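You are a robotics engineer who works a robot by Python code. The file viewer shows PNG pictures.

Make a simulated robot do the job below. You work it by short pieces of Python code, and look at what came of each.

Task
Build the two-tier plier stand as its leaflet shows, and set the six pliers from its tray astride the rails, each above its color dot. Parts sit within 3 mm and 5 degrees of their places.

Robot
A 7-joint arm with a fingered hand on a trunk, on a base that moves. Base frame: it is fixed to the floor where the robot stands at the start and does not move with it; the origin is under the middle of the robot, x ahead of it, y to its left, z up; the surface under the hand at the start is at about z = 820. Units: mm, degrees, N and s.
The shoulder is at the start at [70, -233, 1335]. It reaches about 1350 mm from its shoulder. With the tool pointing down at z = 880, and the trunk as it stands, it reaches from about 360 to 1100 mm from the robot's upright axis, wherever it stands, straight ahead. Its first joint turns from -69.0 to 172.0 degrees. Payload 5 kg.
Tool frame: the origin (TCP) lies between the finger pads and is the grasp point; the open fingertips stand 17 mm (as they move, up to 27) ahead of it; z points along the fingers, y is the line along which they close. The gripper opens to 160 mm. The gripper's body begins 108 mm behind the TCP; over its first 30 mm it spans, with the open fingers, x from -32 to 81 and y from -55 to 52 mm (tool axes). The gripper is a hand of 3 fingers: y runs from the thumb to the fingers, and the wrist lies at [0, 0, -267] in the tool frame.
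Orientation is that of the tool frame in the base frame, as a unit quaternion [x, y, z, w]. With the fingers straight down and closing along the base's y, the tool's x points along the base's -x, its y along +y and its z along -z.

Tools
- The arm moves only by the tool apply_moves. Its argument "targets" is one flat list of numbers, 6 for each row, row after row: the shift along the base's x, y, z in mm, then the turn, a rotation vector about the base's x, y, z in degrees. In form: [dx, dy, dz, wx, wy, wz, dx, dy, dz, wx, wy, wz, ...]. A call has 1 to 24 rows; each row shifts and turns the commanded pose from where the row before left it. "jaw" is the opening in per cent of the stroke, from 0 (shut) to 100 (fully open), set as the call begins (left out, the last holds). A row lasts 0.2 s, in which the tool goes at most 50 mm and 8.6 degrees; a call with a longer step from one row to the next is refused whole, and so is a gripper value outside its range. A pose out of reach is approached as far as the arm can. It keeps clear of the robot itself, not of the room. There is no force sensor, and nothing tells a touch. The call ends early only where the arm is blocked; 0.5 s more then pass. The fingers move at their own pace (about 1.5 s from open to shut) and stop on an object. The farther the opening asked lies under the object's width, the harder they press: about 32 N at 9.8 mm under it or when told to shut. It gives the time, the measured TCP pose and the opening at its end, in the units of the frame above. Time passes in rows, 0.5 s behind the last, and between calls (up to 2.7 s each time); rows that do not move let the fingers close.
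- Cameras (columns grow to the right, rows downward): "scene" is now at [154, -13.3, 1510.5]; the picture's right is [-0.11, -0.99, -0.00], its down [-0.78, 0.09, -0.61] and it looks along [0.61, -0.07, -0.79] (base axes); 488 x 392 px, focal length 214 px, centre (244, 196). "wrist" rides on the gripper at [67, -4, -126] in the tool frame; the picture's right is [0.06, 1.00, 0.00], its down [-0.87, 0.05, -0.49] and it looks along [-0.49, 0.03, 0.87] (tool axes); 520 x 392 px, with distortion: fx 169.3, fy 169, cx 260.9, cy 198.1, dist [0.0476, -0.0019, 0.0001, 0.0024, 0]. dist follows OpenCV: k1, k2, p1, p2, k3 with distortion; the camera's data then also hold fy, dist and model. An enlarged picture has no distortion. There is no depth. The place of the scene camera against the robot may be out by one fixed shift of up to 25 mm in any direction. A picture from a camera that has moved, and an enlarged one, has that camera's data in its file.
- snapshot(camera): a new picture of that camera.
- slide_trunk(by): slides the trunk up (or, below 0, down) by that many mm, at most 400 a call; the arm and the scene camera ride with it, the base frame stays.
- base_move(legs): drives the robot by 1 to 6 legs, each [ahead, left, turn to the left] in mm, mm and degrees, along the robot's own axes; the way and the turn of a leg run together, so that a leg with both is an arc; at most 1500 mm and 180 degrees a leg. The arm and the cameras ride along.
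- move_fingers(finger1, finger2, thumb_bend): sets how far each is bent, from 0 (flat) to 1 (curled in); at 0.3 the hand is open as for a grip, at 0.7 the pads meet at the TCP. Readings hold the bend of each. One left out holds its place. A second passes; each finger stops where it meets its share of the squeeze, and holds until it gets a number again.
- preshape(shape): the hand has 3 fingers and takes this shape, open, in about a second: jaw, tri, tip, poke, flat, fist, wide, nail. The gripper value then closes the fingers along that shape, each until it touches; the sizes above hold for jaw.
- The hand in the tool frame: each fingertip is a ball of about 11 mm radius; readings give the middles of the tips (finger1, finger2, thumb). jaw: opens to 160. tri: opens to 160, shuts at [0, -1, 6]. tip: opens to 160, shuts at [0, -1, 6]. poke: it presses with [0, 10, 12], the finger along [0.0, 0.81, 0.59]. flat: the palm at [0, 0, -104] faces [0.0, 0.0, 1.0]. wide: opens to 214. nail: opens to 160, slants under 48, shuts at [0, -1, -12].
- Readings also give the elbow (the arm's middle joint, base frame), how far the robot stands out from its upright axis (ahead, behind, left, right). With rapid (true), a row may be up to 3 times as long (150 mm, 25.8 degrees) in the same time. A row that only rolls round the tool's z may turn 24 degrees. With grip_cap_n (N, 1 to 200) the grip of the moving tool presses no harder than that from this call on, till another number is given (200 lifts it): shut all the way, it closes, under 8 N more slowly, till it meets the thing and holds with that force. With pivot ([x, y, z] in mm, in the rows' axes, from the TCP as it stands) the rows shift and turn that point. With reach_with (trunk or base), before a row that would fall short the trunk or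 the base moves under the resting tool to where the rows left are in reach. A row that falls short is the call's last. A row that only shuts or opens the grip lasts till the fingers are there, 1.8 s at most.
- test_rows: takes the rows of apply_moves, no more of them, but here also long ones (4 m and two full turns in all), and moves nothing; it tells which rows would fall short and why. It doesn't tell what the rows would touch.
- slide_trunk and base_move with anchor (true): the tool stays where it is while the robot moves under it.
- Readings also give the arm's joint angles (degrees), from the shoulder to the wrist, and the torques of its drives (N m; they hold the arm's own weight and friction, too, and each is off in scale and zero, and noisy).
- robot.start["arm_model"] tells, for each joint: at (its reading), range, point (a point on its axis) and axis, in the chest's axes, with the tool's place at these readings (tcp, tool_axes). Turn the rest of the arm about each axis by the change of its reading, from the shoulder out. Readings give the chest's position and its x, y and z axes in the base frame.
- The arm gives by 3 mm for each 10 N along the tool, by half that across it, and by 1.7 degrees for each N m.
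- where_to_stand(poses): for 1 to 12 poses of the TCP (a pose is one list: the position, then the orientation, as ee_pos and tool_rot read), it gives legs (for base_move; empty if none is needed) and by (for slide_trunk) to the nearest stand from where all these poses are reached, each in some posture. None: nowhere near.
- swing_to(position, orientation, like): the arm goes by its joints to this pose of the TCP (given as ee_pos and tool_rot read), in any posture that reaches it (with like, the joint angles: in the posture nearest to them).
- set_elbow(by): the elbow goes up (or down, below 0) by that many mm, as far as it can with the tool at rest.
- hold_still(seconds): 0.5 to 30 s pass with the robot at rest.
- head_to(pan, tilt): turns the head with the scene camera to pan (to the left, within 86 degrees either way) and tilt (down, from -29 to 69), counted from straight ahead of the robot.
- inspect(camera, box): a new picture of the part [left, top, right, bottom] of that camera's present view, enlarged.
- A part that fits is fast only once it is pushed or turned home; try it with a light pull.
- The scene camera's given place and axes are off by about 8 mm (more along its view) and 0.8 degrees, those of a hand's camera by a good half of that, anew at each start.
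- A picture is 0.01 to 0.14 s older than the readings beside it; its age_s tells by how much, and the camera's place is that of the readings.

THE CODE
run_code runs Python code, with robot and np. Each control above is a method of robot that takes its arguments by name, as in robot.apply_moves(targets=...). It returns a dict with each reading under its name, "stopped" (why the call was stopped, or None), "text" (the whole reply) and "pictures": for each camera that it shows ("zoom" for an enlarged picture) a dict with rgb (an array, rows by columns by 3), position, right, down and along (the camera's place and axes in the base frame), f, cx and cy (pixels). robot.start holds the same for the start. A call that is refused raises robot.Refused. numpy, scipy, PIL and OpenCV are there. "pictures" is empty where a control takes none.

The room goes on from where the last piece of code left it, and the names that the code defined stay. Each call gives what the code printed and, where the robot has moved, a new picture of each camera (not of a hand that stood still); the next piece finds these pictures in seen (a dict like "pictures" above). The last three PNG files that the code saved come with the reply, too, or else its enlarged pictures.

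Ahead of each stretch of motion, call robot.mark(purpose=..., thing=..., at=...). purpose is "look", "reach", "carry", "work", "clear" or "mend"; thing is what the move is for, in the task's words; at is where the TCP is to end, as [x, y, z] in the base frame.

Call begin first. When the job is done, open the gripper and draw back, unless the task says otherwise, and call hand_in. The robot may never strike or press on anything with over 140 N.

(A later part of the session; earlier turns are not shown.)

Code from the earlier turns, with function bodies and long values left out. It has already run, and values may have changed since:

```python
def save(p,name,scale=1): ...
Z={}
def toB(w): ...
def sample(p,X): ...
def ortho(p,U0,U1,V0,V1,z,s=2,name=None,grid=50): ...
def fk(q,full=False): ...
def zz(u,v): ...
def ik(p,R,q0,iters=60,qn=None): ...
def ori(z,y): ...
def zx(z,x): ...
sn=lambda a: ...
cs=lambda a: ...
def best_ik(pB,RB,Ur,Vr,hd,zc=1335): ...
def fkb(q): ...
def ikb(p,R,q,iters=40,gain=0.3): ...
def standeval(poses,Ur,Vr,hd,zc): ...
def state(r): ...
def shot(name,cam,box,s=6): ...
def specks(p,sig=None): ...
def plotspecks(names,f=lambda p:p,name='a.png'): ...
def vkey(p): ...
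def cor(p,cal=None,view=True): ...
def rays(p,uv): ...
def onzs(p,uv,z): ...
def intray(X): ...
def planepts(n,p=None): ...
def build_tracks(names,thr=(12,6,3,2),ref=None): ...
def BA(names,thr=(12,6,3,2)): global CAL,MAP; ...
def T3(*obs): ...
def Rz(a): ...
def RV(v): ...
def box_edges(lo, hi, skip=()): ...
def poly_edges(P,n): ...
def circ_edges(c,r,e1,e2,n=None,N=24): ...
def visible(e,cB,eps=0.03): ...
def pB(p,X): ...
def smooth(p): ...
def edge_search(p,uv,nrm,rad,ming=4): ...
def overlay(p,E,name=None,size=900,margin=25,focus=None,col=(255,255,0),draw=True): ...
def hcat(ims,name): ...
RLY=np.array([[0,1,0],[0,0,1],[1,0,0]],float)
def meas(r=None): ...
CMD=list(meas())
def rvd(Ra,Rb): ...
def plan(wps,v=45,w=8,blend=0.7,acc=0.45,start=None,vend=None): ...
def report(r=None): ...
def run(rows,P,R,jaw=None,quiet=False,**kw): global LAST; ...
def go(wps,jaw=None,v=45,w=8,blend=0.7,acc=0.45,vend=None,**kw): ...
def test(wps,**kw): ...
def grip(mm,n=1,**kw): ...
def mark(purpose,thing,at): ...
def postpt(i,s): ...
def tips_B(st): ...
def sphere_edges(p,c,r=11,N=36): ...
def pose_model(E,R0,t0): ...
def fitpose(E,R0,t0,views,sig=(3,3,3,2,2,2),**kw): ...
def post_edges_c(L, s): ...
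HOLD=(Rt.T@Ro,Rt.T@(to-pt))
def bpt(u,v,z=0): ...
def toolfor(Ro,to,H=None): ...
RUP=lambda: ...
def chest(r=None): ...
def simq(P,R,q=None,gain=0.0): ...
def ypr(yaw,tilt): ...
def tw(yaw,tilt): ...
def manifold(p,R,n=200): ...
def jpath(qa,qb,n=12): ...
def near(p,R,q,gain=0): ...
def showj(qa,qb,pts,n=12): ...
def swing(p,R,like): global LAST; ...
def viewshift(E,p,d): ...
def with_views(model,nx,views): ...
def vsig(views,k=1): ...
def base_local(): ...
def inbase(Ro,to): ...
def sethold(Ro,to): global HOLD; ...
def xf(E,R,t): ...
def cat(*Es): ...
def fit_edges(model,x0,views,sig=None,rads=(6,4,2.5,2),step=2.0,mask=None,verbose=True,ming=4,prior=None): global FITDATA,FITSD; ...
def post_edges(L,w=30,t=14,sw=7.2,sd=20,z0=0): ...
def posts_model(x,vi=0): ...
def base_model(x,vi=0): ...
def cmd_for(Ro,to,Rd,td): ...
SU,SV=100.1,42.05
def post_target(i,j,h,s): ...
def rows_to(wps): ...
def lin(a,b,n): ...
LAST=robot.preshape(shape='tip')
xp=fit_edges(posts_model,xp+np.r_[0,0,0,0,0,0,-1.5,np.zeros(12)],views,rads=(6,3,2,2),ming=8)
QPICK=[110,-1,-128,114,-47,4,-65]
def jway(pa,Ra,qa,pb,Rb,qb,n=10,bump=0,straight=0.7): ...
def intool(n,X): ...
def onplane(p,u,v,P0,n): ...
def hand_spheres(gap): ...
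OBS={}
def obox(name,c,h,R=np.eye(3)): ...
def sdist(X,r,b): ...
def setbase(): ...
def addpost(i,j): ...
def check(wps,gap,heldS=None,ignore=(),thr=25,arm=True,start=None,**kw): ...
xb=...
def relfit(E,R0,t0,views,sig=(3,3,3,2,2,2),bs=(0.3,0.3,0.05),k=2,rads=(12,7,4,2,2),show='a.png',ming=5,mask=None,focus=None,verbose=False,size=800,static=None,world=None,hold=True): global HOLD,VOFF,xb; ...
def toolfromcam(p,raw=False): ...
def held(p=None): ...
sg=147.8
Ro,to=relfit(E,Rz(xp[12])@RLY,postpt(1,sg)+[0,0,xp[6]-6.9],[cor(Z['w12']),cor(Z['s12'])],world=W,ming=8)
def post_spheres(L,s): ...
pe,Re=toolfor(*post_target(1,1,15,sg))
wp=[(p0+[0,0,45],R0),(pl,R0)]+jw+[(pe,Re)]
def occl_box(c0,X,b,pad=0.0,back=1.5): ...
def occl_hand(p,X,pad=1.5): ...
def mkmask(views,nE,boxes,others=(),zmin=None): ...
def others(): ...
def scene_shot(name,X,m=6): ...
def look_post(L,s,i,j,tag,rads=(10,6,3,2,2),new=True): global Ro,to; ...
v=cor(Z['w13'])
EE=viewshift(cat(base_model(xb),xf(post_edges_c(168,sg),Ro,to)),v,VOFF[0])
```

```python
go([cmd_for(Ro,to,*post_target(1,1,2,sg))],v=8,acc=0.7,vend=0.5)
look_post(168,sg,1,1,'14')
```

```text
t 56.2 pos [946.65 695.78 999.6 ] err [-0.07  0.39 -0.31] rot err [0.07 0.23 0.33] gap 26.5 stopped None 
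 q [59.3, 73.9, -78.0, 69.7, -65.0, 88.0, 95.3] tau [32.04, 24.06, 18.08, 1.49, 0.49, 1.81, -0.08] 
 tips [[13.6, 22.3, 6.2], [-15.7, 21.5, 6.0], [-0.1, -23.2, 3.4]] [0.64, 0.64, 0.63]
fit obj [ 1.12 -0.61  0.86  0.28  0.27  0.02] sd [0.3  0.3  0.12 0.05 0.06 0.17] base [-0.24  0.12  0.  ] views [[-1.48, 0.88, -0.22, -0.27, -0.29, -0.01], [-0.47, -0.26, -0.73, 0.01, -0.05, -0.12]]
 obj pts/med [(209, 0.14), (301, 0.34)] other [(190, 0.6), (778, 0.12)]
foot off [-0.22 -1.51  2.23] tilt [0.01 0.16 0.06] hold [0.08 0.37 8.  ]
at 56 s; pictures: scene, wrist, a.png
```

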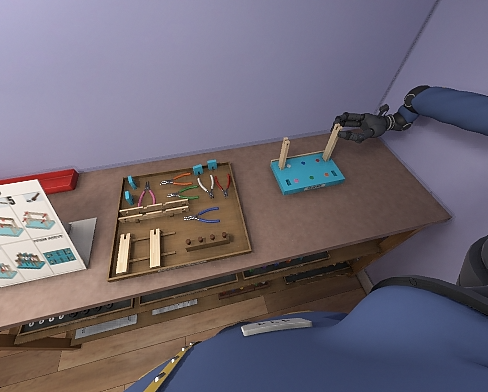

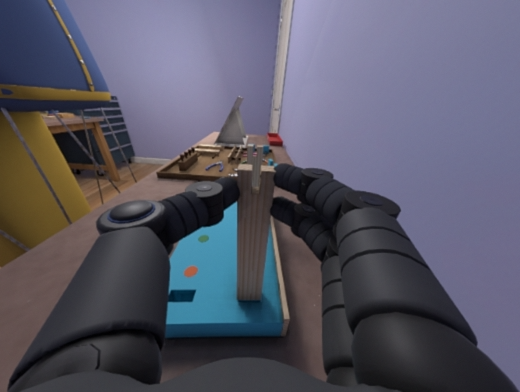

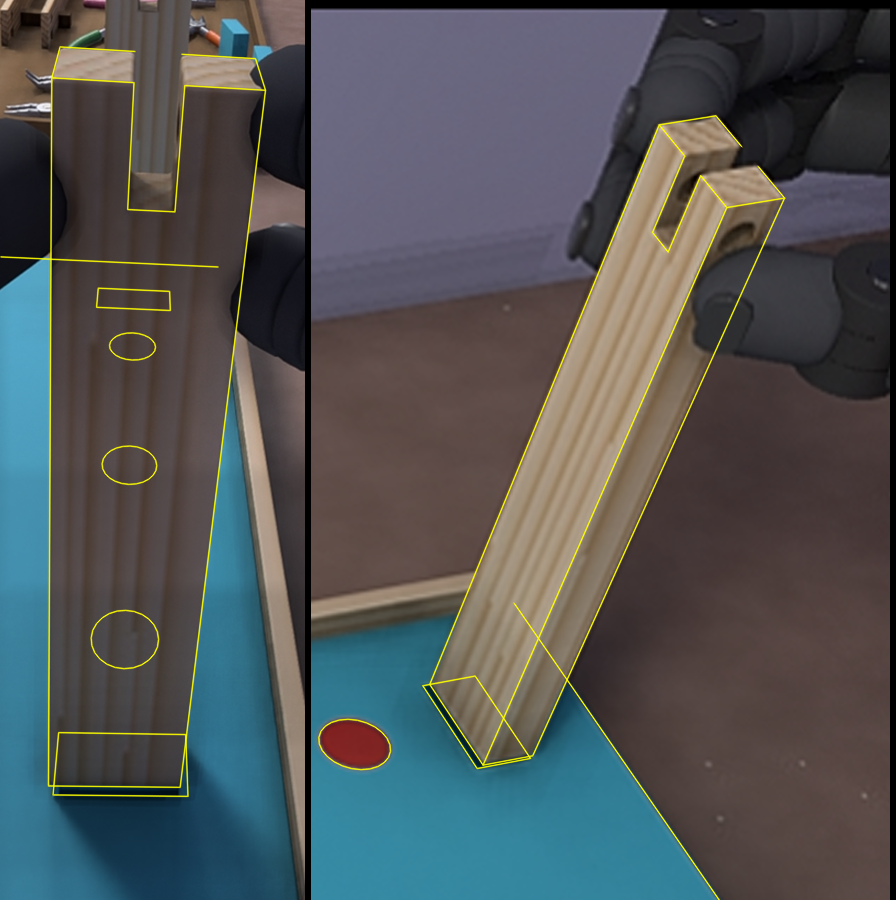

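```python
a=cmd_for(Ro,to,*post_target(1,1,1.8,sg));b=cmd_for(Ro,to,*post_target(1,1,-5,sg))
run(*rows_to([a]+lin(a,b,3)))
look_post(168,sg,1,1,'15')
```

```text
t 57.5 pos [946.48 696.83 991.9 ] err [ 0.01 -0.07 -0.8 ] rot err [-0.05 -0.04  0.03] gap 26.5 stopped None 
 q [57.6, 73.6, -76.1, 69.4, -65.8, 87.1, 94.7] tau [30.24, 26.05, 18.46, 1.34, 0.45, 1.59, 0.22] 
 tips [[13.6, 22.3, 6.2], [-15.7, 21.5, 6.0], [-0.1, -23.2, 3.4]] [0.64, 0.64, 0.63]
fit obj [0.11 0.41 0.65 0.44 0.31 0.  ] sd [0.3  0.3  0.16 0.06 0.08 0.17] base [-0.06 -0.09 -0.  ] views [[-0.63, -0.32, 0.32, -0.17, -0.44, -0.05], [0.67, -0.92, 0.09, 0.03, 0.02, -0.06]]
 obj pts/med [(193, 0.28), (272, 0.32)] other [(180, 0.57), (791, 0.12)]
foot off [ 0.39 -0.27 -5.39] tilt [ 0.04 -0.2  -0.43] hold [0.05 0.37 8.02]
at 57 s; pictures: scene, wrist, a.png
```

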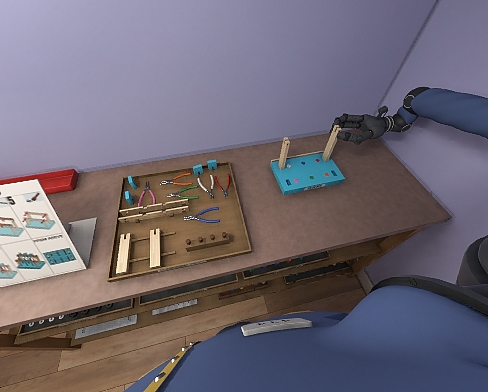

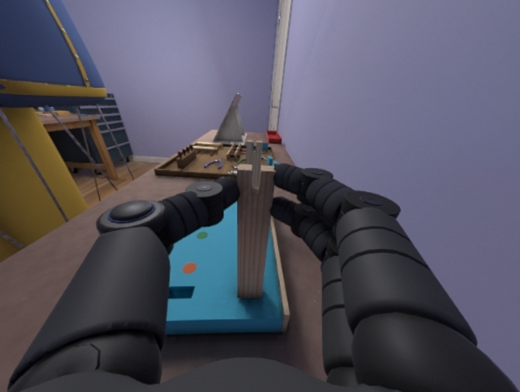

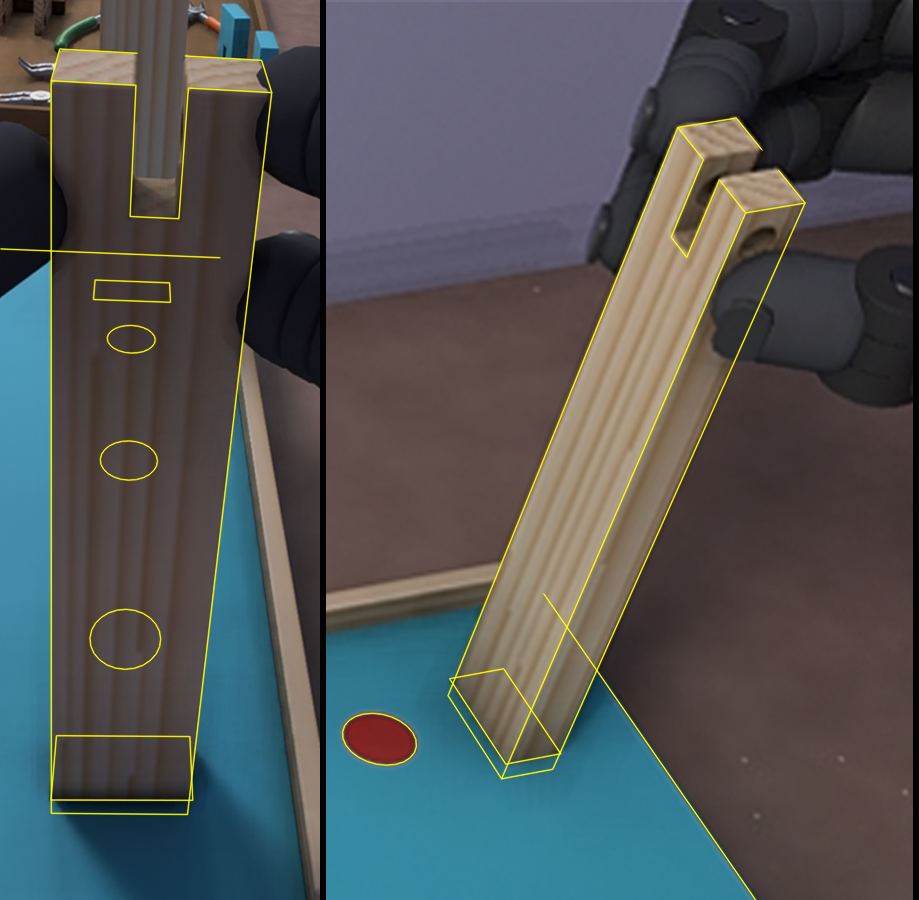

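```python
go([cmd_for(Ro,to,*post_target(1,1,-27,sg))],v=7,acc=0.7,vend=0.5)
look_post(168,sg,1,1,'16')
```

```text
t 58.8 pos [947.22 697.07 973.1 ] err [ 0.64 -0.24  2.03] rot err [ 0.16 -0.05  0.07] gap 26.3 stopped None 
 q [60.7, 72.7, -82.9, 68.0, -61.7, 89.3, 95.4] tau [28.65, 20.75, 14.19, 1.1, 0.47, 0.04, 0.23] 
 tips [[13.6, 22.3, 6.2], [-15.7, 21.5, 6.0], [-0.8, -24.2, 4.7]] [0.65, 0.65, 0.63]
fit obj [ 0.48 -0.83  0.68  0.15  0.34 -1.19] sd [0.3  0.3  0.14 0.07 0.08 0.18] base [-0.13 -0.02  0.  ] views [[-1.15, 0.2, 0.89, -0.1, -0.59, -0.14], [0.81, -1.11, 0.01, 0.04, 0.03, -0.06]]
 obj pts/med [(167, 0.29), (244, 0.33)] other [(160, 0.56), (791, 0.1)]
foot off [  0.26  -0.11 -24.64] tilt [ 0.09 -0.06 -1.08] hold [ 0.3  -0.06  8.02]
at 59 s; pictures: scene, wrist, a.png
```

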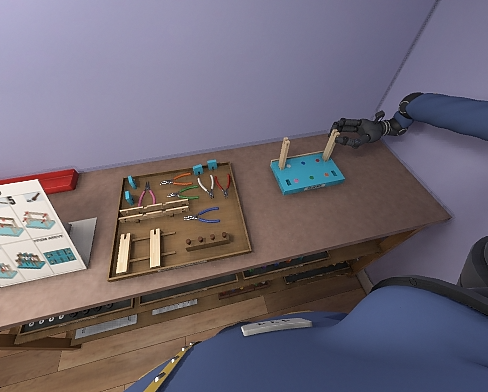

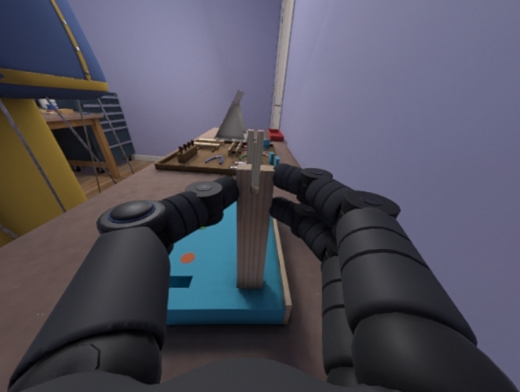

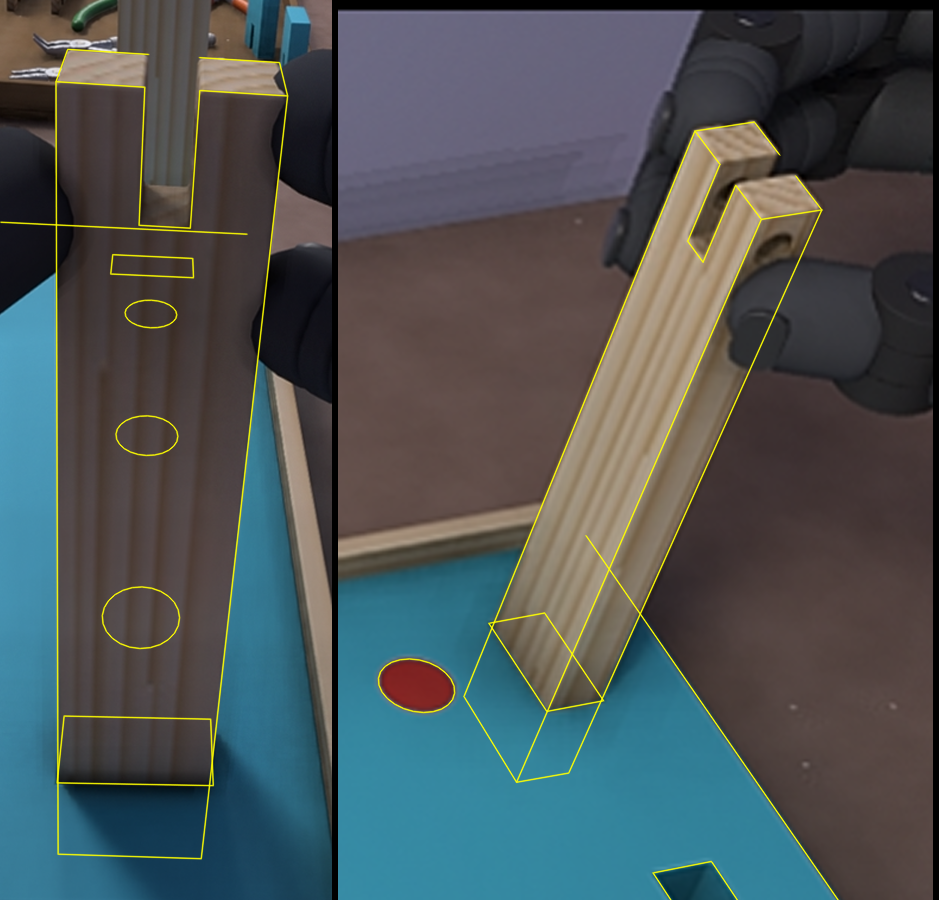

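```python
addpost(1,1);obox('wallR',[1372,400,1200],[50,1000,1200]);obox('wall',[400,950,1200],[1500,50,1200])
shot('s16t','scene',[105,200,190,285])
v=cor(Z['s16t'])
def two(x,vi=0): return cat(*[xf(post_edges(130,29.85,13.7,7.1,20),Rz(x[2+3*k])@RLY,np.array([x[3*k],x[1+3*k],xp[6]-6.85])) for k in range(2)])
y=fit_edges(two,[xp[7],xp[8],xp[9],xp[13],xp[14]-4,xp[15]],[v],rads=(12,8,4,2),ming=8);overlay(v,two(y),'a.png',700)
d0=y[:2]-xp[7:9];print('view offset',d0)
xp[13:15]=y[3:5]-d0;xp[15]=y[5];print(xp[13:16])
obox('lpost2',postpt(2,65)+[0,0,xp[6]-7],[15,65,7],Rz(xp[15]))
RP=Rz(xp[15])@zx([0,0,-1],[0,1,0]);sg=103
g=postpt(2,sg)+[0.3,0,xp[6]-6+5.5]
p0,R0=CMD;pa=p0+[5,0,105]
jw=jway(pa,R0,LAST['joint angles'],g+[0,0,70],RP,QPICK,n=12,bump=60)
wp=[(p0+[2,0,50],R0),(pa,R0)]+jw+[(g+[0,0,30],RP),(g,RP)]
check(wp,46,w=8.4,thr=50);check(wp[2:],46,w=8.4,start=[pa,R0],thr=50);test(wp,w=8.4);
```

```text
x [133.72 382.76  -0.34 232.6  378.8    1.02] 
sd [0.05 0.07 0.04 0.05 0.07 0.04] 
 n/med [(528, 0.18)]
view offset [-0.37  0.54]
[232.98 378.25   1.02]
37 rows; nearest (mm,row,part): {'trayfloor': (4.9, 37, 1), 'post11': (8.3, 0.25, 3), 'lpost2': (8.7, 36.75, 3), 'bench': (10.5, 37, 1), 'lpost0': (30.4, 37, 13), 'post-11': (30.7, 12.75, 13), 'pins': (38.0, 37, 12), 'wallR': (49.9, 2, 33)}
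34 rows; nearest (mm,row,part): {'trayfloor': (4.9, 34, 1), 'lpost2': (8.7, 33.75, 3), 'bench': (10.5, 34, 1), 'lpost0': (30.4, 34, 13), 'post-11': (30.8, 10.25, 13), 'pins': (38.0, 34, 12)}
37 rows: every row is in reach
fingertips at the last pose, as now bent (base frame): [[555.0, 48.0, 842.0], [530.0, 32.0, 842.0], [518.0, 79.0, 844.0]]
at 59 s; pictures: scene, wrist, a.png
```

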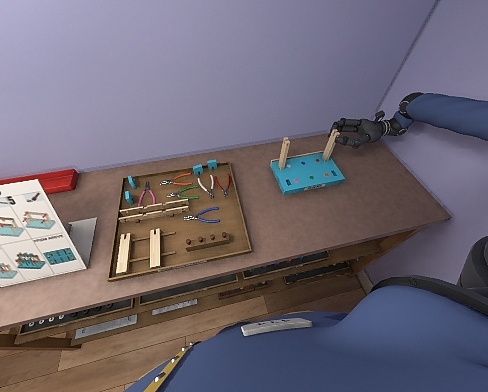

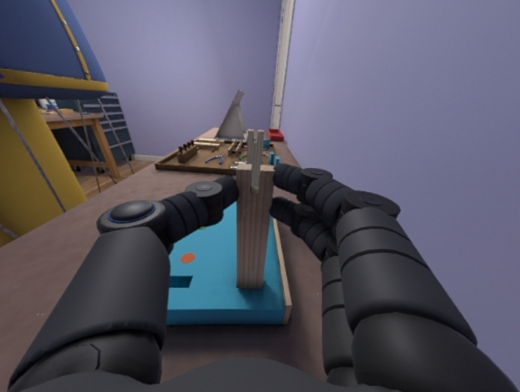

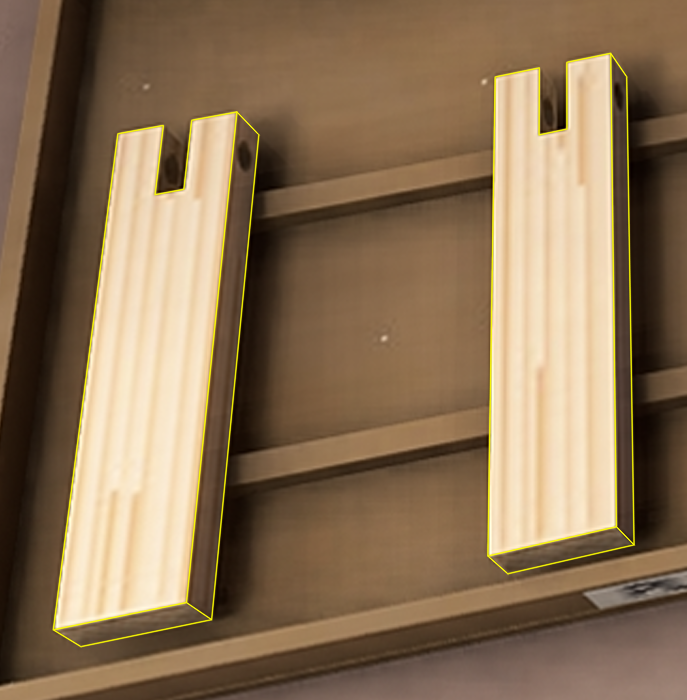

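```python
hcat([ortho(cor(Z['s16t']),80,300,390,530,833.6,4,None,10)],'a.png')
def wall_model(x,vi=0):
    U,t,z,a=x;E=box_edges([-t,-150,-15],[0,150,0]);E=[e for e in E if abs(e[1][1]-e[0][1])>100 and e[0][2]==0]
    return xf(E,Rz(a),np.array([U,480,z]))+0
views=[cor(Z[n]) for n in('s2t','s1','w1','w2','w3')]
def mk(vi,X,uv,I): return X[:,1]>400
xw=fit_edges(wall_model,[96.5,6,841.6,-0.3],views,rads=(6,4,2,2),mask=mk)
hcat([overlay(v,wall_model(xw),None,600) for v in views],'b.png')
```

```text
x [ 96.6    5.61 841.33  -0.34] 
sd [0.02 0.03 0.03 0.01] 
 n/med [(228, 0.05), (228, 0.06), (99, 0.07), (200, 0.12), (140, 0.16)]
at 59 s; pictures: a.png, b.png
```

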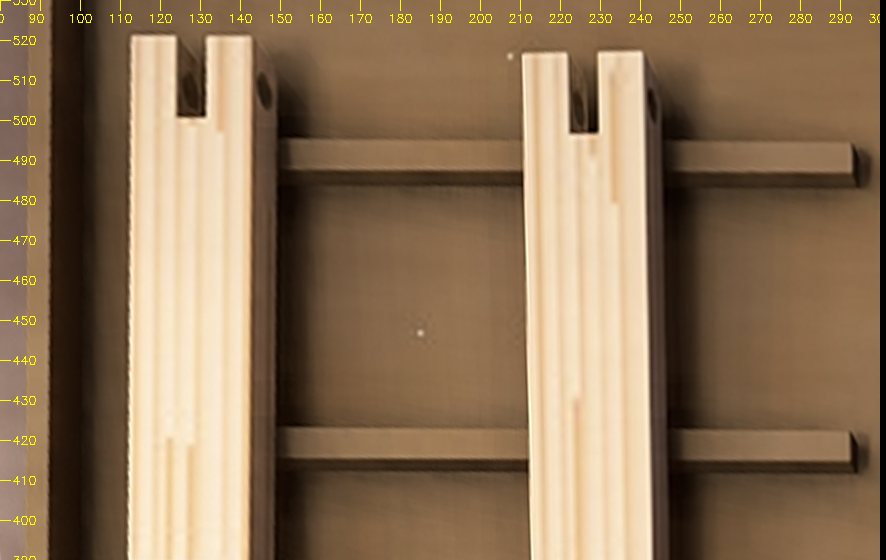

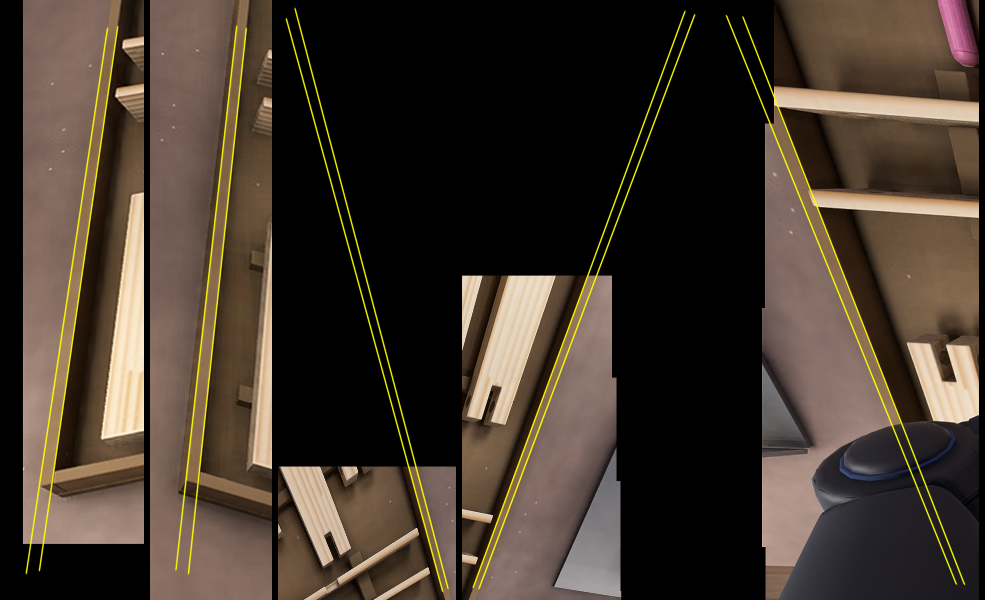

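```python
obox('bar1',[210,491,829.6],[86,4,4]);obox('bar2',[210,419,829.6],[86,4,4]);obox('tL',[93.8,574,830.6],[2.8,210,10.8],Rz(-0.34))
sg=86;g=postpt(2,sg)+[0.3,0,xp[6]-5.5+5.5]
jw=jway(pa,R0,LAST['joint angles'],g+[0,0,70],RP,QPICK,n=12,bump=65)
wp=[(p0+[2,0,50],R0),(pa,R0)]+jw+[(g+[0,0,30],RP),(g,RP)]
check(wp,46,w=8.4,thr=30,vend=0.25)
mark('clear','tall post',pa)
grip(46)
mark('reach','short post',g)
go(wp,w=8.4,vend=0.25)
shot('w17','wrist',[160,100,330,320],s=5);save(Z['w17'],'a.png',0.8)
```

```text
38 rows; nearest (mm,row,part): {'bar1': (0.1, 38, 1), 'trayfloor': (5.4, 38, 1), 'post11': (8.3, 0.25, 3), 'lpost2': (8.7, 37.25, 3), 'bench': (11.0, 38, 1), 'bar2': (17.5, 38, 2), 'pins': (29.4, 38, 12)}
t 60.0 pos [947.21 695.54 971.5 ] err [ 0.63 -1.77  0.43] rot err [-0.01 -0.24  0.18] gap 45.4 stopped None 
 q [60.5, 72.7, -82.6, 68.0, -62.0, 89.1, 95.3] tau [32.32, 23.25, 16.57, -0.16, 0.45, 1.38, -0.17] 
 tips [[15.8, 32.0, 5.9], [-14.9, 33.3, 5.8], [1.1, -33.8, 4.1]] [0.59, 0.59, 0.59]
t 69.3 pos [232.59 463.94 848.3 ] err [ 0.84 -0.3   0.83] rot err [-0.22  0.06 -0.13] gap 45.6 stopped None 
 q [109.9, -6.8, -127.3, 115.7, -46.3, 2.4, -58.3] tau [46.07, 6.79, 12.26, -0.99, 0.16, -0.22, -0.12] 
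 tips [[15.8, 32.0, 5.9], [-14.9, 33.3, 5.8], [1.1, -33.8, 4.1]] [0.59, 0.59, 0.59]
at 69 s; pictures: scene, wrist, a.png
```

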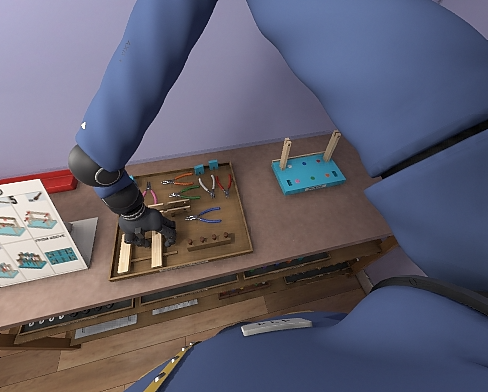

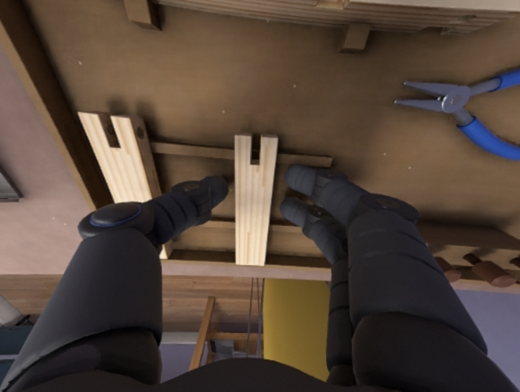

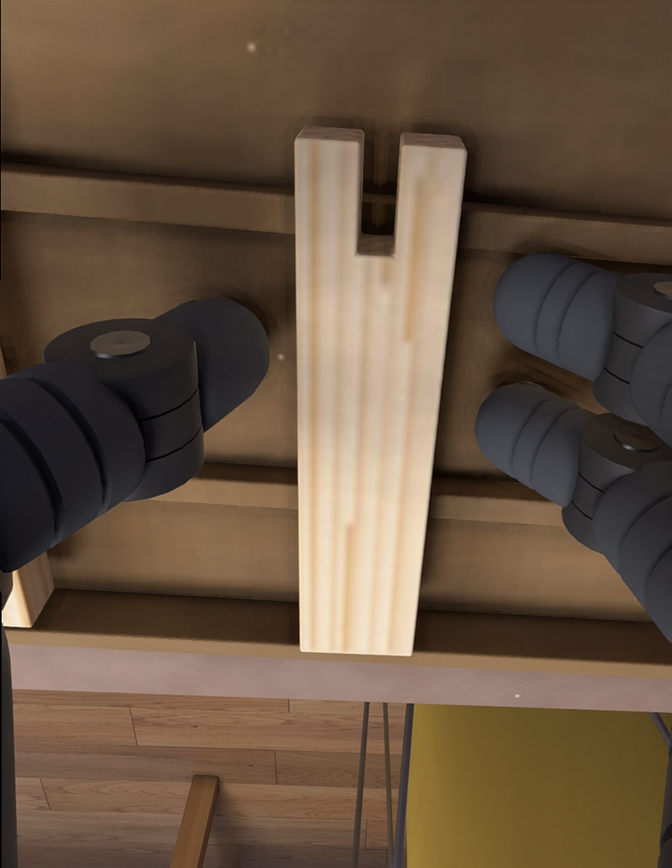

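```python
grip(0)
shot('w18','wrist',[60,90,330,320],s=5); shot('s18','scene',[105,190,185,285])
E=post_edges_c(130,sg)
W=cat(xf(post_edges(130,29.9,13.8,7.1,20),Rz(xp[9])@RLY,np.array([xp[7],xp[8],xp[6]-6.85])))
views=[cor(Z['w18']),cor(Z['s18'])]
Ro,to=relfit(E,Rz(xp[15])@RLY,postpt(2,sg)+[0,0,xp[6]-6.9],views,world=W,ming=8,mask=mkmask(views,len(E),[]));print(HOLD)
OBS.pop('lpost2');setbase()
p0,R0=CMD;pl=p0+[0,0,80]
pe,Re=toolfor(*post_target(-1,-1,10,sg));print(pe)
print(manifold(pe,Re).round())
qb=[50,76,-78,100,-8,62,148]
def carry_post(pl,R0,pe,Re,qb,off,up=50,bump=30):
    jw=jway(pl,R0,LAST['joint angles'],pe+[0,0,up],Re,qb,n=12,bump=bump,straight=0.7);tt=(np.arange(12)+1)/12
    return [(p+np.array(off)*np.sin(np.pi*t**2),r) for t,(p,r) in zip(tt,jw)]
wp=[(p0+[0,0,40],R0),(pl,R0)]+carry_post(pl,R0,pe,Re,qb,[0,-60,10])+[(pe,Re)]
for p,r in wp: print(p.round(),r[:,2],(p+r@(HOLD[1]+HOLD[0]@[0,0,-sg])).round())
check(wp,26,post_spheres(130,sg),thr=60,w=8.4);test(wp,w=8.4);
```

```text
t 70.9 pos [232.56 464.08 848.3 ] err [ 0.81 -0.16  0.83] rot err [-0.22  0.06 -0.13] gap 26.7 stopped None 
 q [109.9, -6.8, -127.3, 115.7, -46.3, 2.4, -58.3] tau [45.85, 5.99, 13.3, -1.28, 0.29, -0.36, -0.19] 
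 tips [[15.2, 24.2, 5.9], [-14.9, 22.6, 6.4], [0.3, -21.8, 3.5]] [0.64, 0.64, 0.64]
fit obj [ 3.13 -0.05  1.93  0.67  1.07 -1.42] sd [0.07 0.08 0.2  0.08 0.21 0.05] base [ 0.  0. -0.] views [[0.4, 0.62, -1.55, -0.16, 0.09, -0.04], [-1.32, 0.15, -3.65, 0.06, 0.09, -0.15]]
 obj pts/med [(178, 0.16), (176, 0.1)] other [(133, 0.22), (191, 0.16)]
(array([[-0.01, -0.02,  1.  ],
       [ 0.02,  1.  ,  0.02],
       [-1.  ,  0.02, -0.01]]), array([0.55, 1.4 , 6.29]))
[748.59 605.43 944.91]
[[  91.   73. -144.   98.   39.   62.  164. 1178.  300. 1310.]
 [  79.   77. -125.   99.   24.   64.  156. 1191.  263. 1285.]
 [  69.   79. -112.  100.   17.   64.  152. 1196.  247. 1271.]
 [  57.   79.  -96.  100.    9.   65.  148. 1199.  232. 1255.]
 [  45.   79.  -81.  100.    2.   65.  144. 1200.  219. 1240.]
 [  34.   79.  -68.  100.   -5.   65.  140. 1200.  209. 1225.]
 [  22.   77.  -51.  100.  -14.   65.  135. 1198.  195. 1201.]
 [  11.   74.  -35.   99.  -27.   64.  128. 1192.  181. 1168.]
 [   6.   69.  -23.   98.  -42.   62.  120. 1179.  170. 1125.]
 [   3.   64.  -14.   97.  -54.   59.  114. 1161.  164. 1084.]
 [   3.   57.   -5.   95.  -69.   54.  107. 1131.  162. 1031.]
 [   4.   50.    3.   93.  -82.   48.  103. 1093.  167.  981.]]
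[232. 464. 887.] [ 0.  0. -1.] [233. 379. 880.]
[232. 464. 927.] [ 0.  0. -1.] [233. 379. 920.]
[254. 463. 941.] [-0.14 -0.2  -0.97] [224. 384. 954.]
[279. 464. 958.] [-0.28 -0.37 -0.89] [224. 407. 991.]
[307. 468. 975.] [-0.43 -0.48 -0.77] [ 239.  442. 1020.]
[340. 473. 992.] [-0.57 -0.54 -0.62] [ 268.  483. 1037.]
[ 377.  480. 1005.] [-0.69 -0.55 -0.47] [ 310.  521. 1039.]
[ 419.  489. 1015.] [-0.79 -0.52 -0.33] [ 363.  551. 1029.]
[ 467.  498. 1019.] [-0.87 -0.45 -0.21] [ 423.  571. 1010.]
[ 518.  509. 1020.] [-0.93 -0.36 -0.11] [486. 581. 986.]
[ 574.  524. 1016.] [-0.96 -0.26 -0.04] [552. 585. 961.]
[ 631.  545. 1010.] [-0.99 -0.17 -0.01] [617. 589. 938.]
[ 690.  573. 1002.] [-1.   -0.08  0.  ] [680. 596. 920.]
[749. 605. 995.] [-1.   -0.01 -0.01] [742. 607. 909.]
[749. 605. 945.] [-1.   -0.01 -0.01] [742. 607. 859.]
36 rows; nearest (mm,row,part): {'bar2': (3.3, 0.25, 99), 'bar1': (4.3, 0.25, 1), 'tF': (6.5, 0.25, 99), 'base': (7.5, 36, 99), 'trayfloor': (10.3, 0.25, 1), 'bench': (15.9, 0.25, 1), 'post-11': (16.8, 32.75, 12), 'post11': (31.3, 32.25, 33), 'pins': (32.7, 0.25, 12), 'lpost0': (37.8, 0.25, 13), 'rail1': (58.2, 0.75, 99)}
36 rows: every row is in reach
fingertips at the last pose, as now bent (base frame): [[927.0, -297.0, 961.0], [927.0, -297.0, 931.0], [889.0, -323.0, 945.0]]
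at 71 s; pictures: scene, wrist, a.png
```

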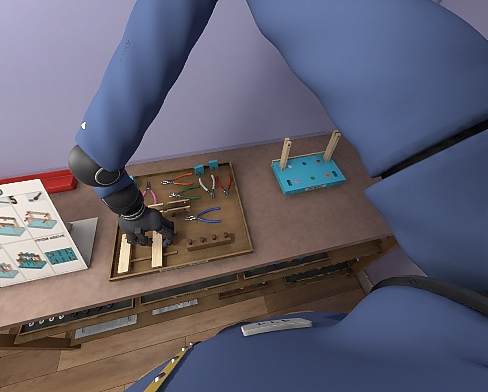

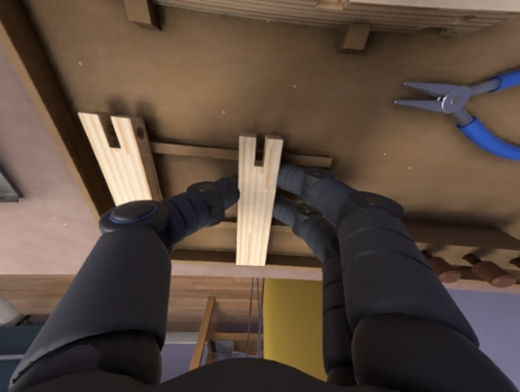

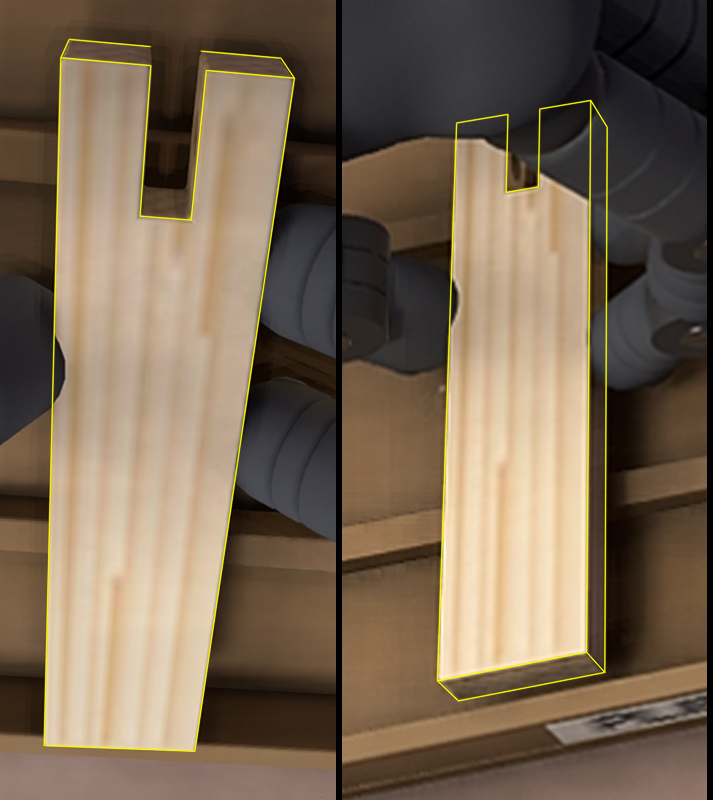

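```python
mark('carry','short post',pe-[0,0,34])
go(wp,w=8.4,vend=0.25)
look_post(130,sg,-1,-1,'19')
```

```text
t 80.0 pos [750.86 605.87 944.7 ] err [ 2.27  0.44 -0.21] rot err [ 0.06 -0.08  0.1 ] gap 26.9 stopped None 
 q [57.4, 80.1, -95.9, 101.3, 7.5, 63.8, 147.0] tau [25.38, 21.39, 16.03, 6.05, 2.66, 0.85, -0.16] 
 tips [[15.2, 24.2, 5.9], [-14.9, 22.6, 6.4], [-0.3, -23.0, 3.4]] [0.64, 0.64, 0.64]
fit obj [-0.1  -0.97  1.27  0.11 -0.3   0.02] sd [0.28 0.29 0.08 0.05 0.06 0.16] base [0.03 0.09 0.01] views [[0.2, 1.07, -1.77, -0.14, 0.07, 0.04], [0.04, -1.6, -1.63, 0.13, -0.04, -0.09]]
 obj pts/med [(172, 0.13), (235, 0.27)] other [(147, 0.13), (628, 0.11)]
foot off [ 3.58 -0.26  9.68] tilt [ 0.21 -0.31  0.03] hold [0.21 1.24 6.29]
at 80 s; pictures: scene, wrist, a.png
```

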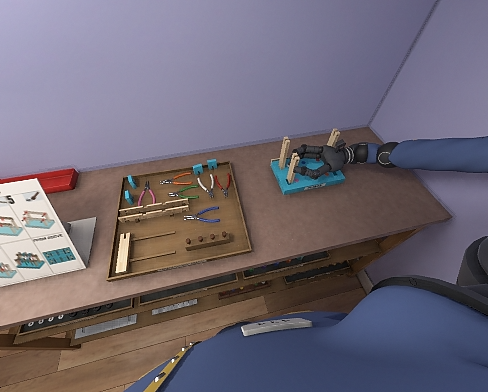

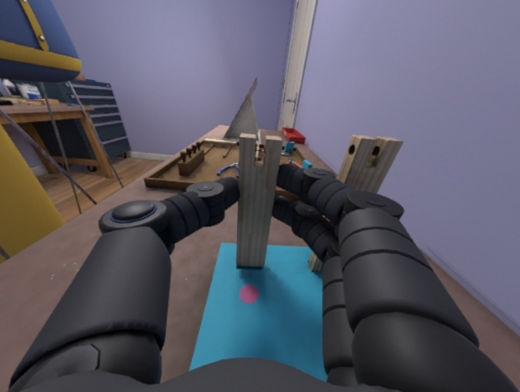

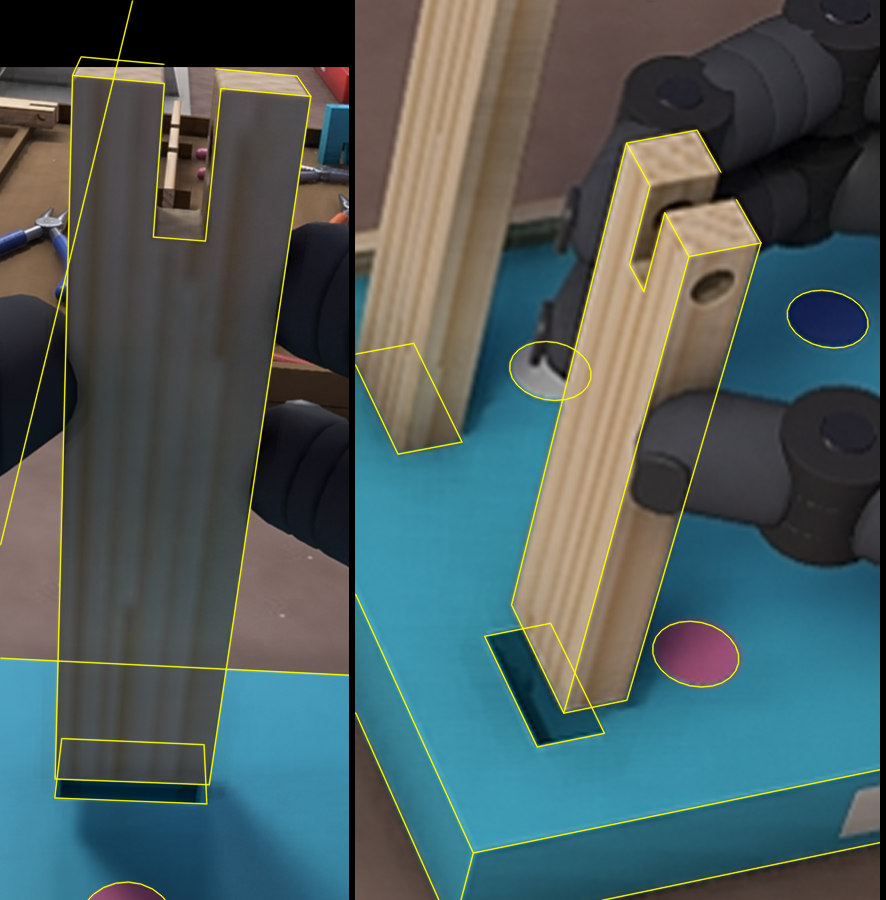

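```python
a=cmd_for(Ro,to,*post_target(-1,-1,2,sg));a=(a[0]+[0.7,0,0],a[1])
go([a],v=8,acc=0.7,vend=0.5)
look_post(130,sg,-1,-1,'20')
```

```text
t 80.7 pos [748.69 605.81 937.5 ] err [ 2.54 -0.1   0.29] rot err [ 0.2  -0.24 -0.  ] gap 26.9 stopped None 
 q [56.8, 79.5, -96.0, 100.9, 7.8, 63.7, 146.7] tau [25.54, 22.7, 17.32, 6.33, 2.66, 0.81, 0.11] 
 tips [[15.2, 24.2, 5.9], [-14.9, 22.6, 6.4], [-0.3, -23.0, 3.4]] [0.64, 0.64, 0.64]
fit obj [ 0.17 -0.5   0.47  0.19 -0.01  0.07] sd [0.28 0.29 0.07 0.05 0.06 0.16] base [-0.02  0.02  0.  ] views [[-0.08, 0.66, -0.57, -0.19, 0.05, -0.02], [-0.11, -1.75, -2.05, 0.14, -0.06, -0.09]]
 obj pts/med [(171, 0.17), (236, 0.29)] other [(139, 0.09), (581, 0.12)]
foot off [ 0.35 -0.15  2.1 ] tilt [ 0.19 -0.26  0.08] hold [0.23 1.24 6.26]
at 81 s; pictures: scene, wrist, a.png
```

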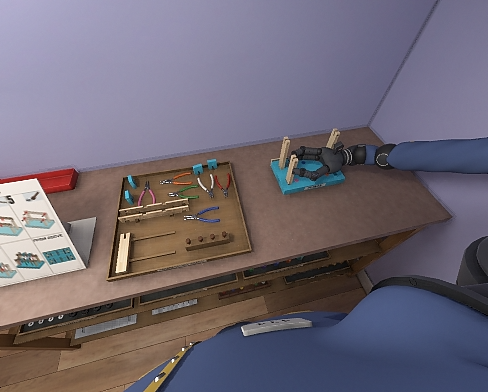

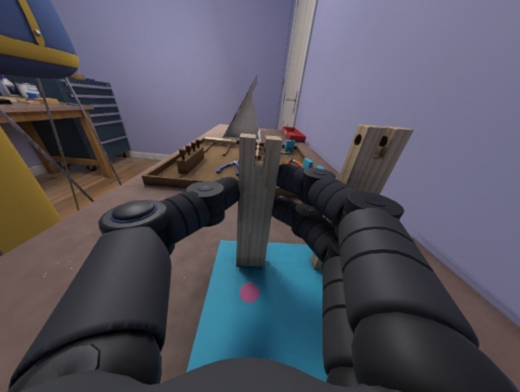

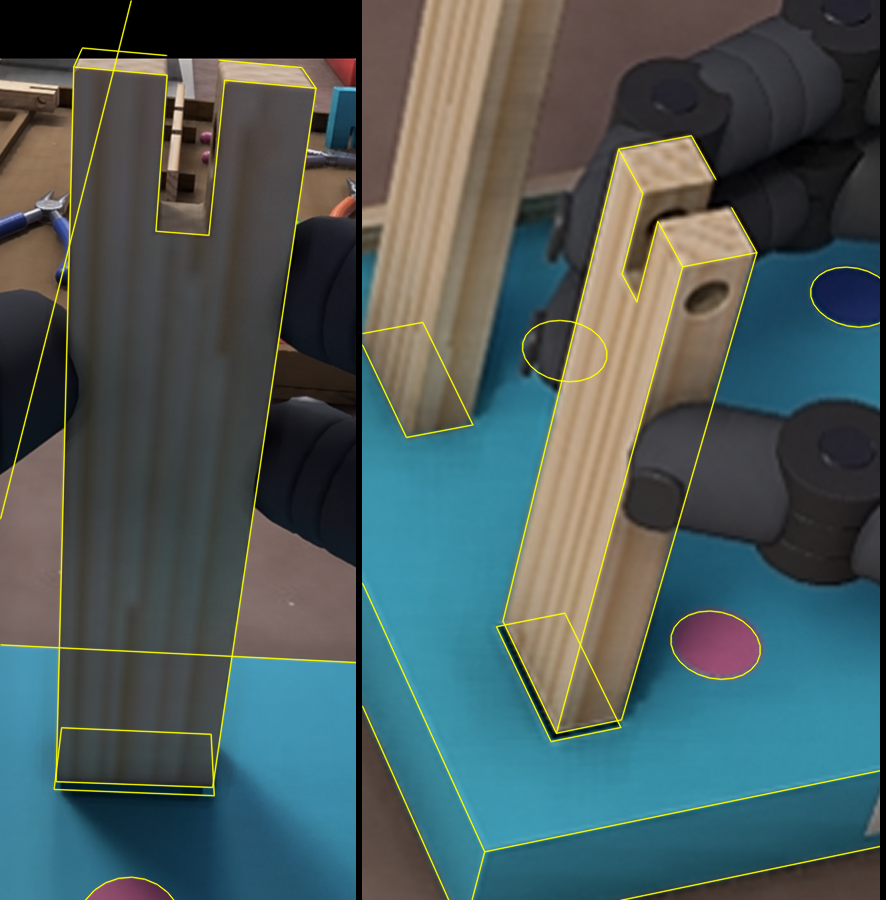

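```python
def insert_post(i,j,tag,L):
    a=cmd_for(Ro,to,*post_target(i,j,1.8,sg));b=cmd_for(Ro,to,*post_target(i,j,-6,sg));c=cmd_for(Ro,to,*post_target(i,j,-27,sg))
    e0=meas()[0][2]-CMD[0][2]
    run(*rows_to([a]+lin(a,b,2)))
    if meas()[0][2]-CMD[0][2]-e0<2.8: go([c],v=8,acc=0.8,vend=0.5)
    else: print('caught on the rim')
    look_post(L,sg,i,j,tag)
insert_post(-1,-1,'21',130)
```

```text
t 81.7 pos [748.18 606.12 930.4 ] err [ 2.   -0.21  1.3 ] rot err [0.15 0.11 0.01] gap 26.9 stopped None 
 q [55.6, 78.9, -95.7, 100.1, 9.3, 64.2, 147.4] tau [25.05, 22.51, 14.84, 5.48, 2.26, 1.12, 0.09] 
 tips [[15.2, 24.2, 5.9], [-14.9, 22.6, 6.4], [-0.3, -23.0, 3.4]] [0.64, 0.64, 0.64]
t 82.7 pos [747.39 606.74 910.4 ] err [1.21 0.41 2.3 ] rot err [0.29 0.19 0.15] gap 26.9 stopped None 
 q [54.2, 77.7, -95.7, 98.5, 10.1, 64.7, 146.6] tau [20.24, 23.17, 13.63, 2.03, 1.13, 0.03, 0.35] 
 tips [[15.2, 24.2, 5.9], [-14.9, 22.6, 6.4], [-0.3, -23.0, 3.4]] [0.64, 0.64, 0.64]
fit obj [-0.24 -0.78  0.77  0.18 -0.62  0.08] sd [0.28 0.29 0.09 0.06 0.09 0.2 ] base [0.06 0.1  0.  ] views [[0.44, 0.86, -0.5, -0.1, -0.01, 0.01], [-0.01, -0.68, -1.34, 0.05, -0.05, -0.09]]
 obj pts/med [(133, 0.25), (178, 0.23)] other [(117, 0.09), (495, 0.12)]
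foot off [  0.05  -0.34 -23.51] tilt [ 0.04 -0.09  0.21] hold [0.47 1.19 6.04]
at 83 s; pictures: scene, wrist, a.png
```

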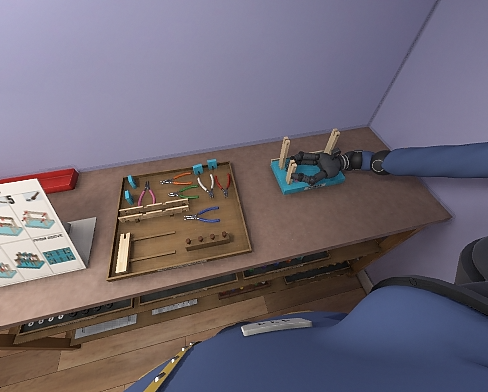

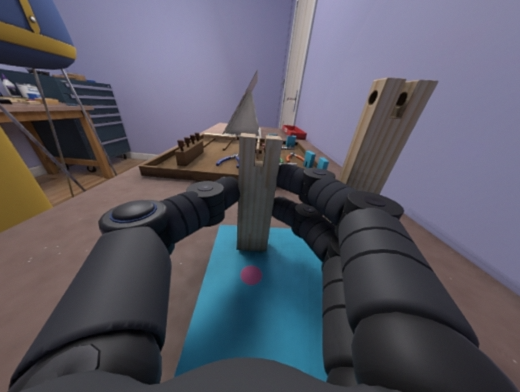

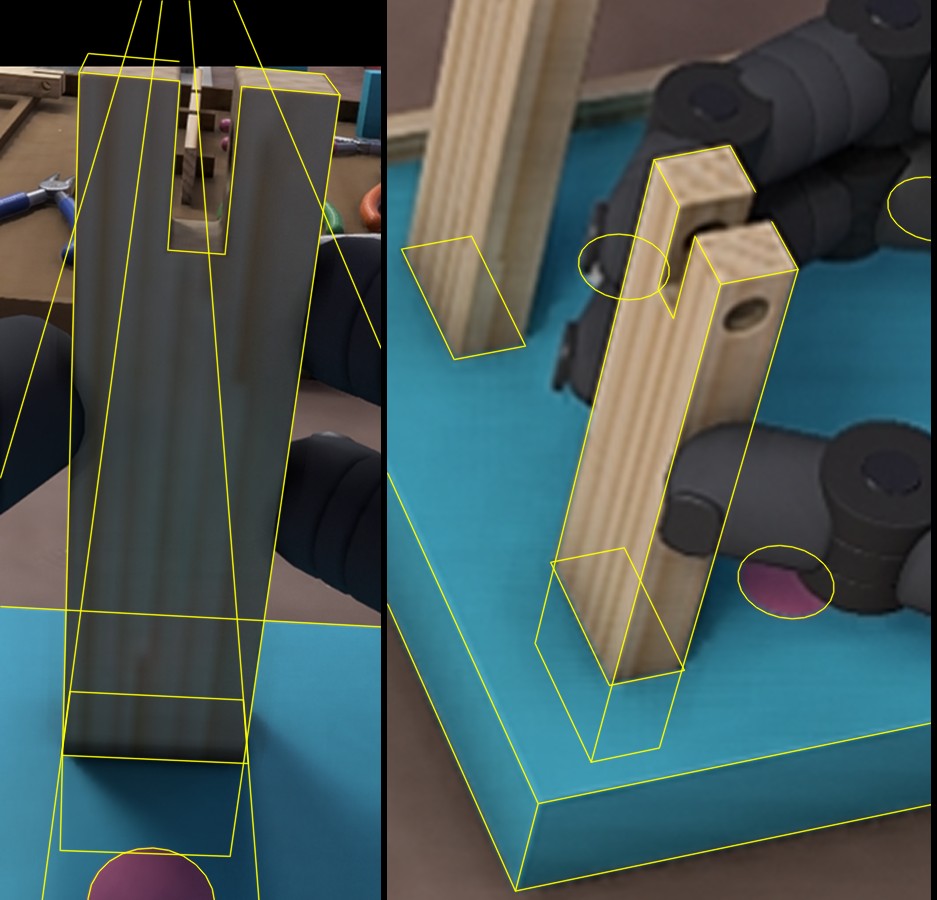

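```python
addpost(-1,-1)
RP=Rz(xp[9])@zx([0,0,-1],[0,1,0]);sg=83
g=postpt(0,sg);g[0]=108.3+30.2;g[2]=xp[6]-3.5+4.6;print(g)
p0,R0=CMD;pa=p0+[2,-3,95]
jw=jway(pa,R0,LAST['joint angles'],g+[0,0,70],RP,QPICK,n=12,bump=50);tt=(np.arange(12)+1)/12
jw=[(p+np.array([0,-50,10])*np.sin(np.pi*(1-t)**2),r) for t,(p,r) in zip(tt,jw)]
wp=[(p0+[1,0,55],R0),(pa,R0)]+jw+[(g+[0,0,16],RP)]
check(wp,38,w=8.4,thr=40,vend=0.25);check(wp[2:],38,w=8.4,start=[pa,R0],thr=40);t=test(wp,w=8.4)
```

```text
[138.5  465.22 848.57]
37 rows; nearest (mm,row,part): {'post-1-1': (3.5, 1.25, 1), 'lpost0': (6.0, 37, 3), 'tL': (10.5, 37, 3), 'post-11': (12.2, 0.25, 2), 'bar1': (15.4, 37, 1), 'base': (20.6, 0.25, 33), 'trayfloor': (22.5, 37, 1), 'post11': (26.0, 4.75, 33), 'bar2': (26.3, 37, 2), 'leaflet': (27.0, 37, 13), 'bench': (28.1, 37, 1)}
34 rows; nearest (mm,row,part): {'lpost0': (6.0, 34, 3), 'tL': (10.5, 34, 3), 'post-11': (14.2, 1.5, 12), 'bar1': (15.4, 34, 1), 'trayfloor': (22.5, 34, 1), 'post-1-1': (24.9, 0.25, 2), 'post11': (25.9, 2.5, 33), 'bar2': (26.3, 34, 2), 'leaflet': (27.0, 34, 13), 'bench': (28.1, 34, 1)}
36 rows: every row is in reach
fingertips at the last pose, as now bent (base frame): [[493.0, 116.0, 859.0], [467.0, 101.0, 859.0], [456.0, 148.0, 861.0]]
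at 83 s; pictures: scene, wrist
```

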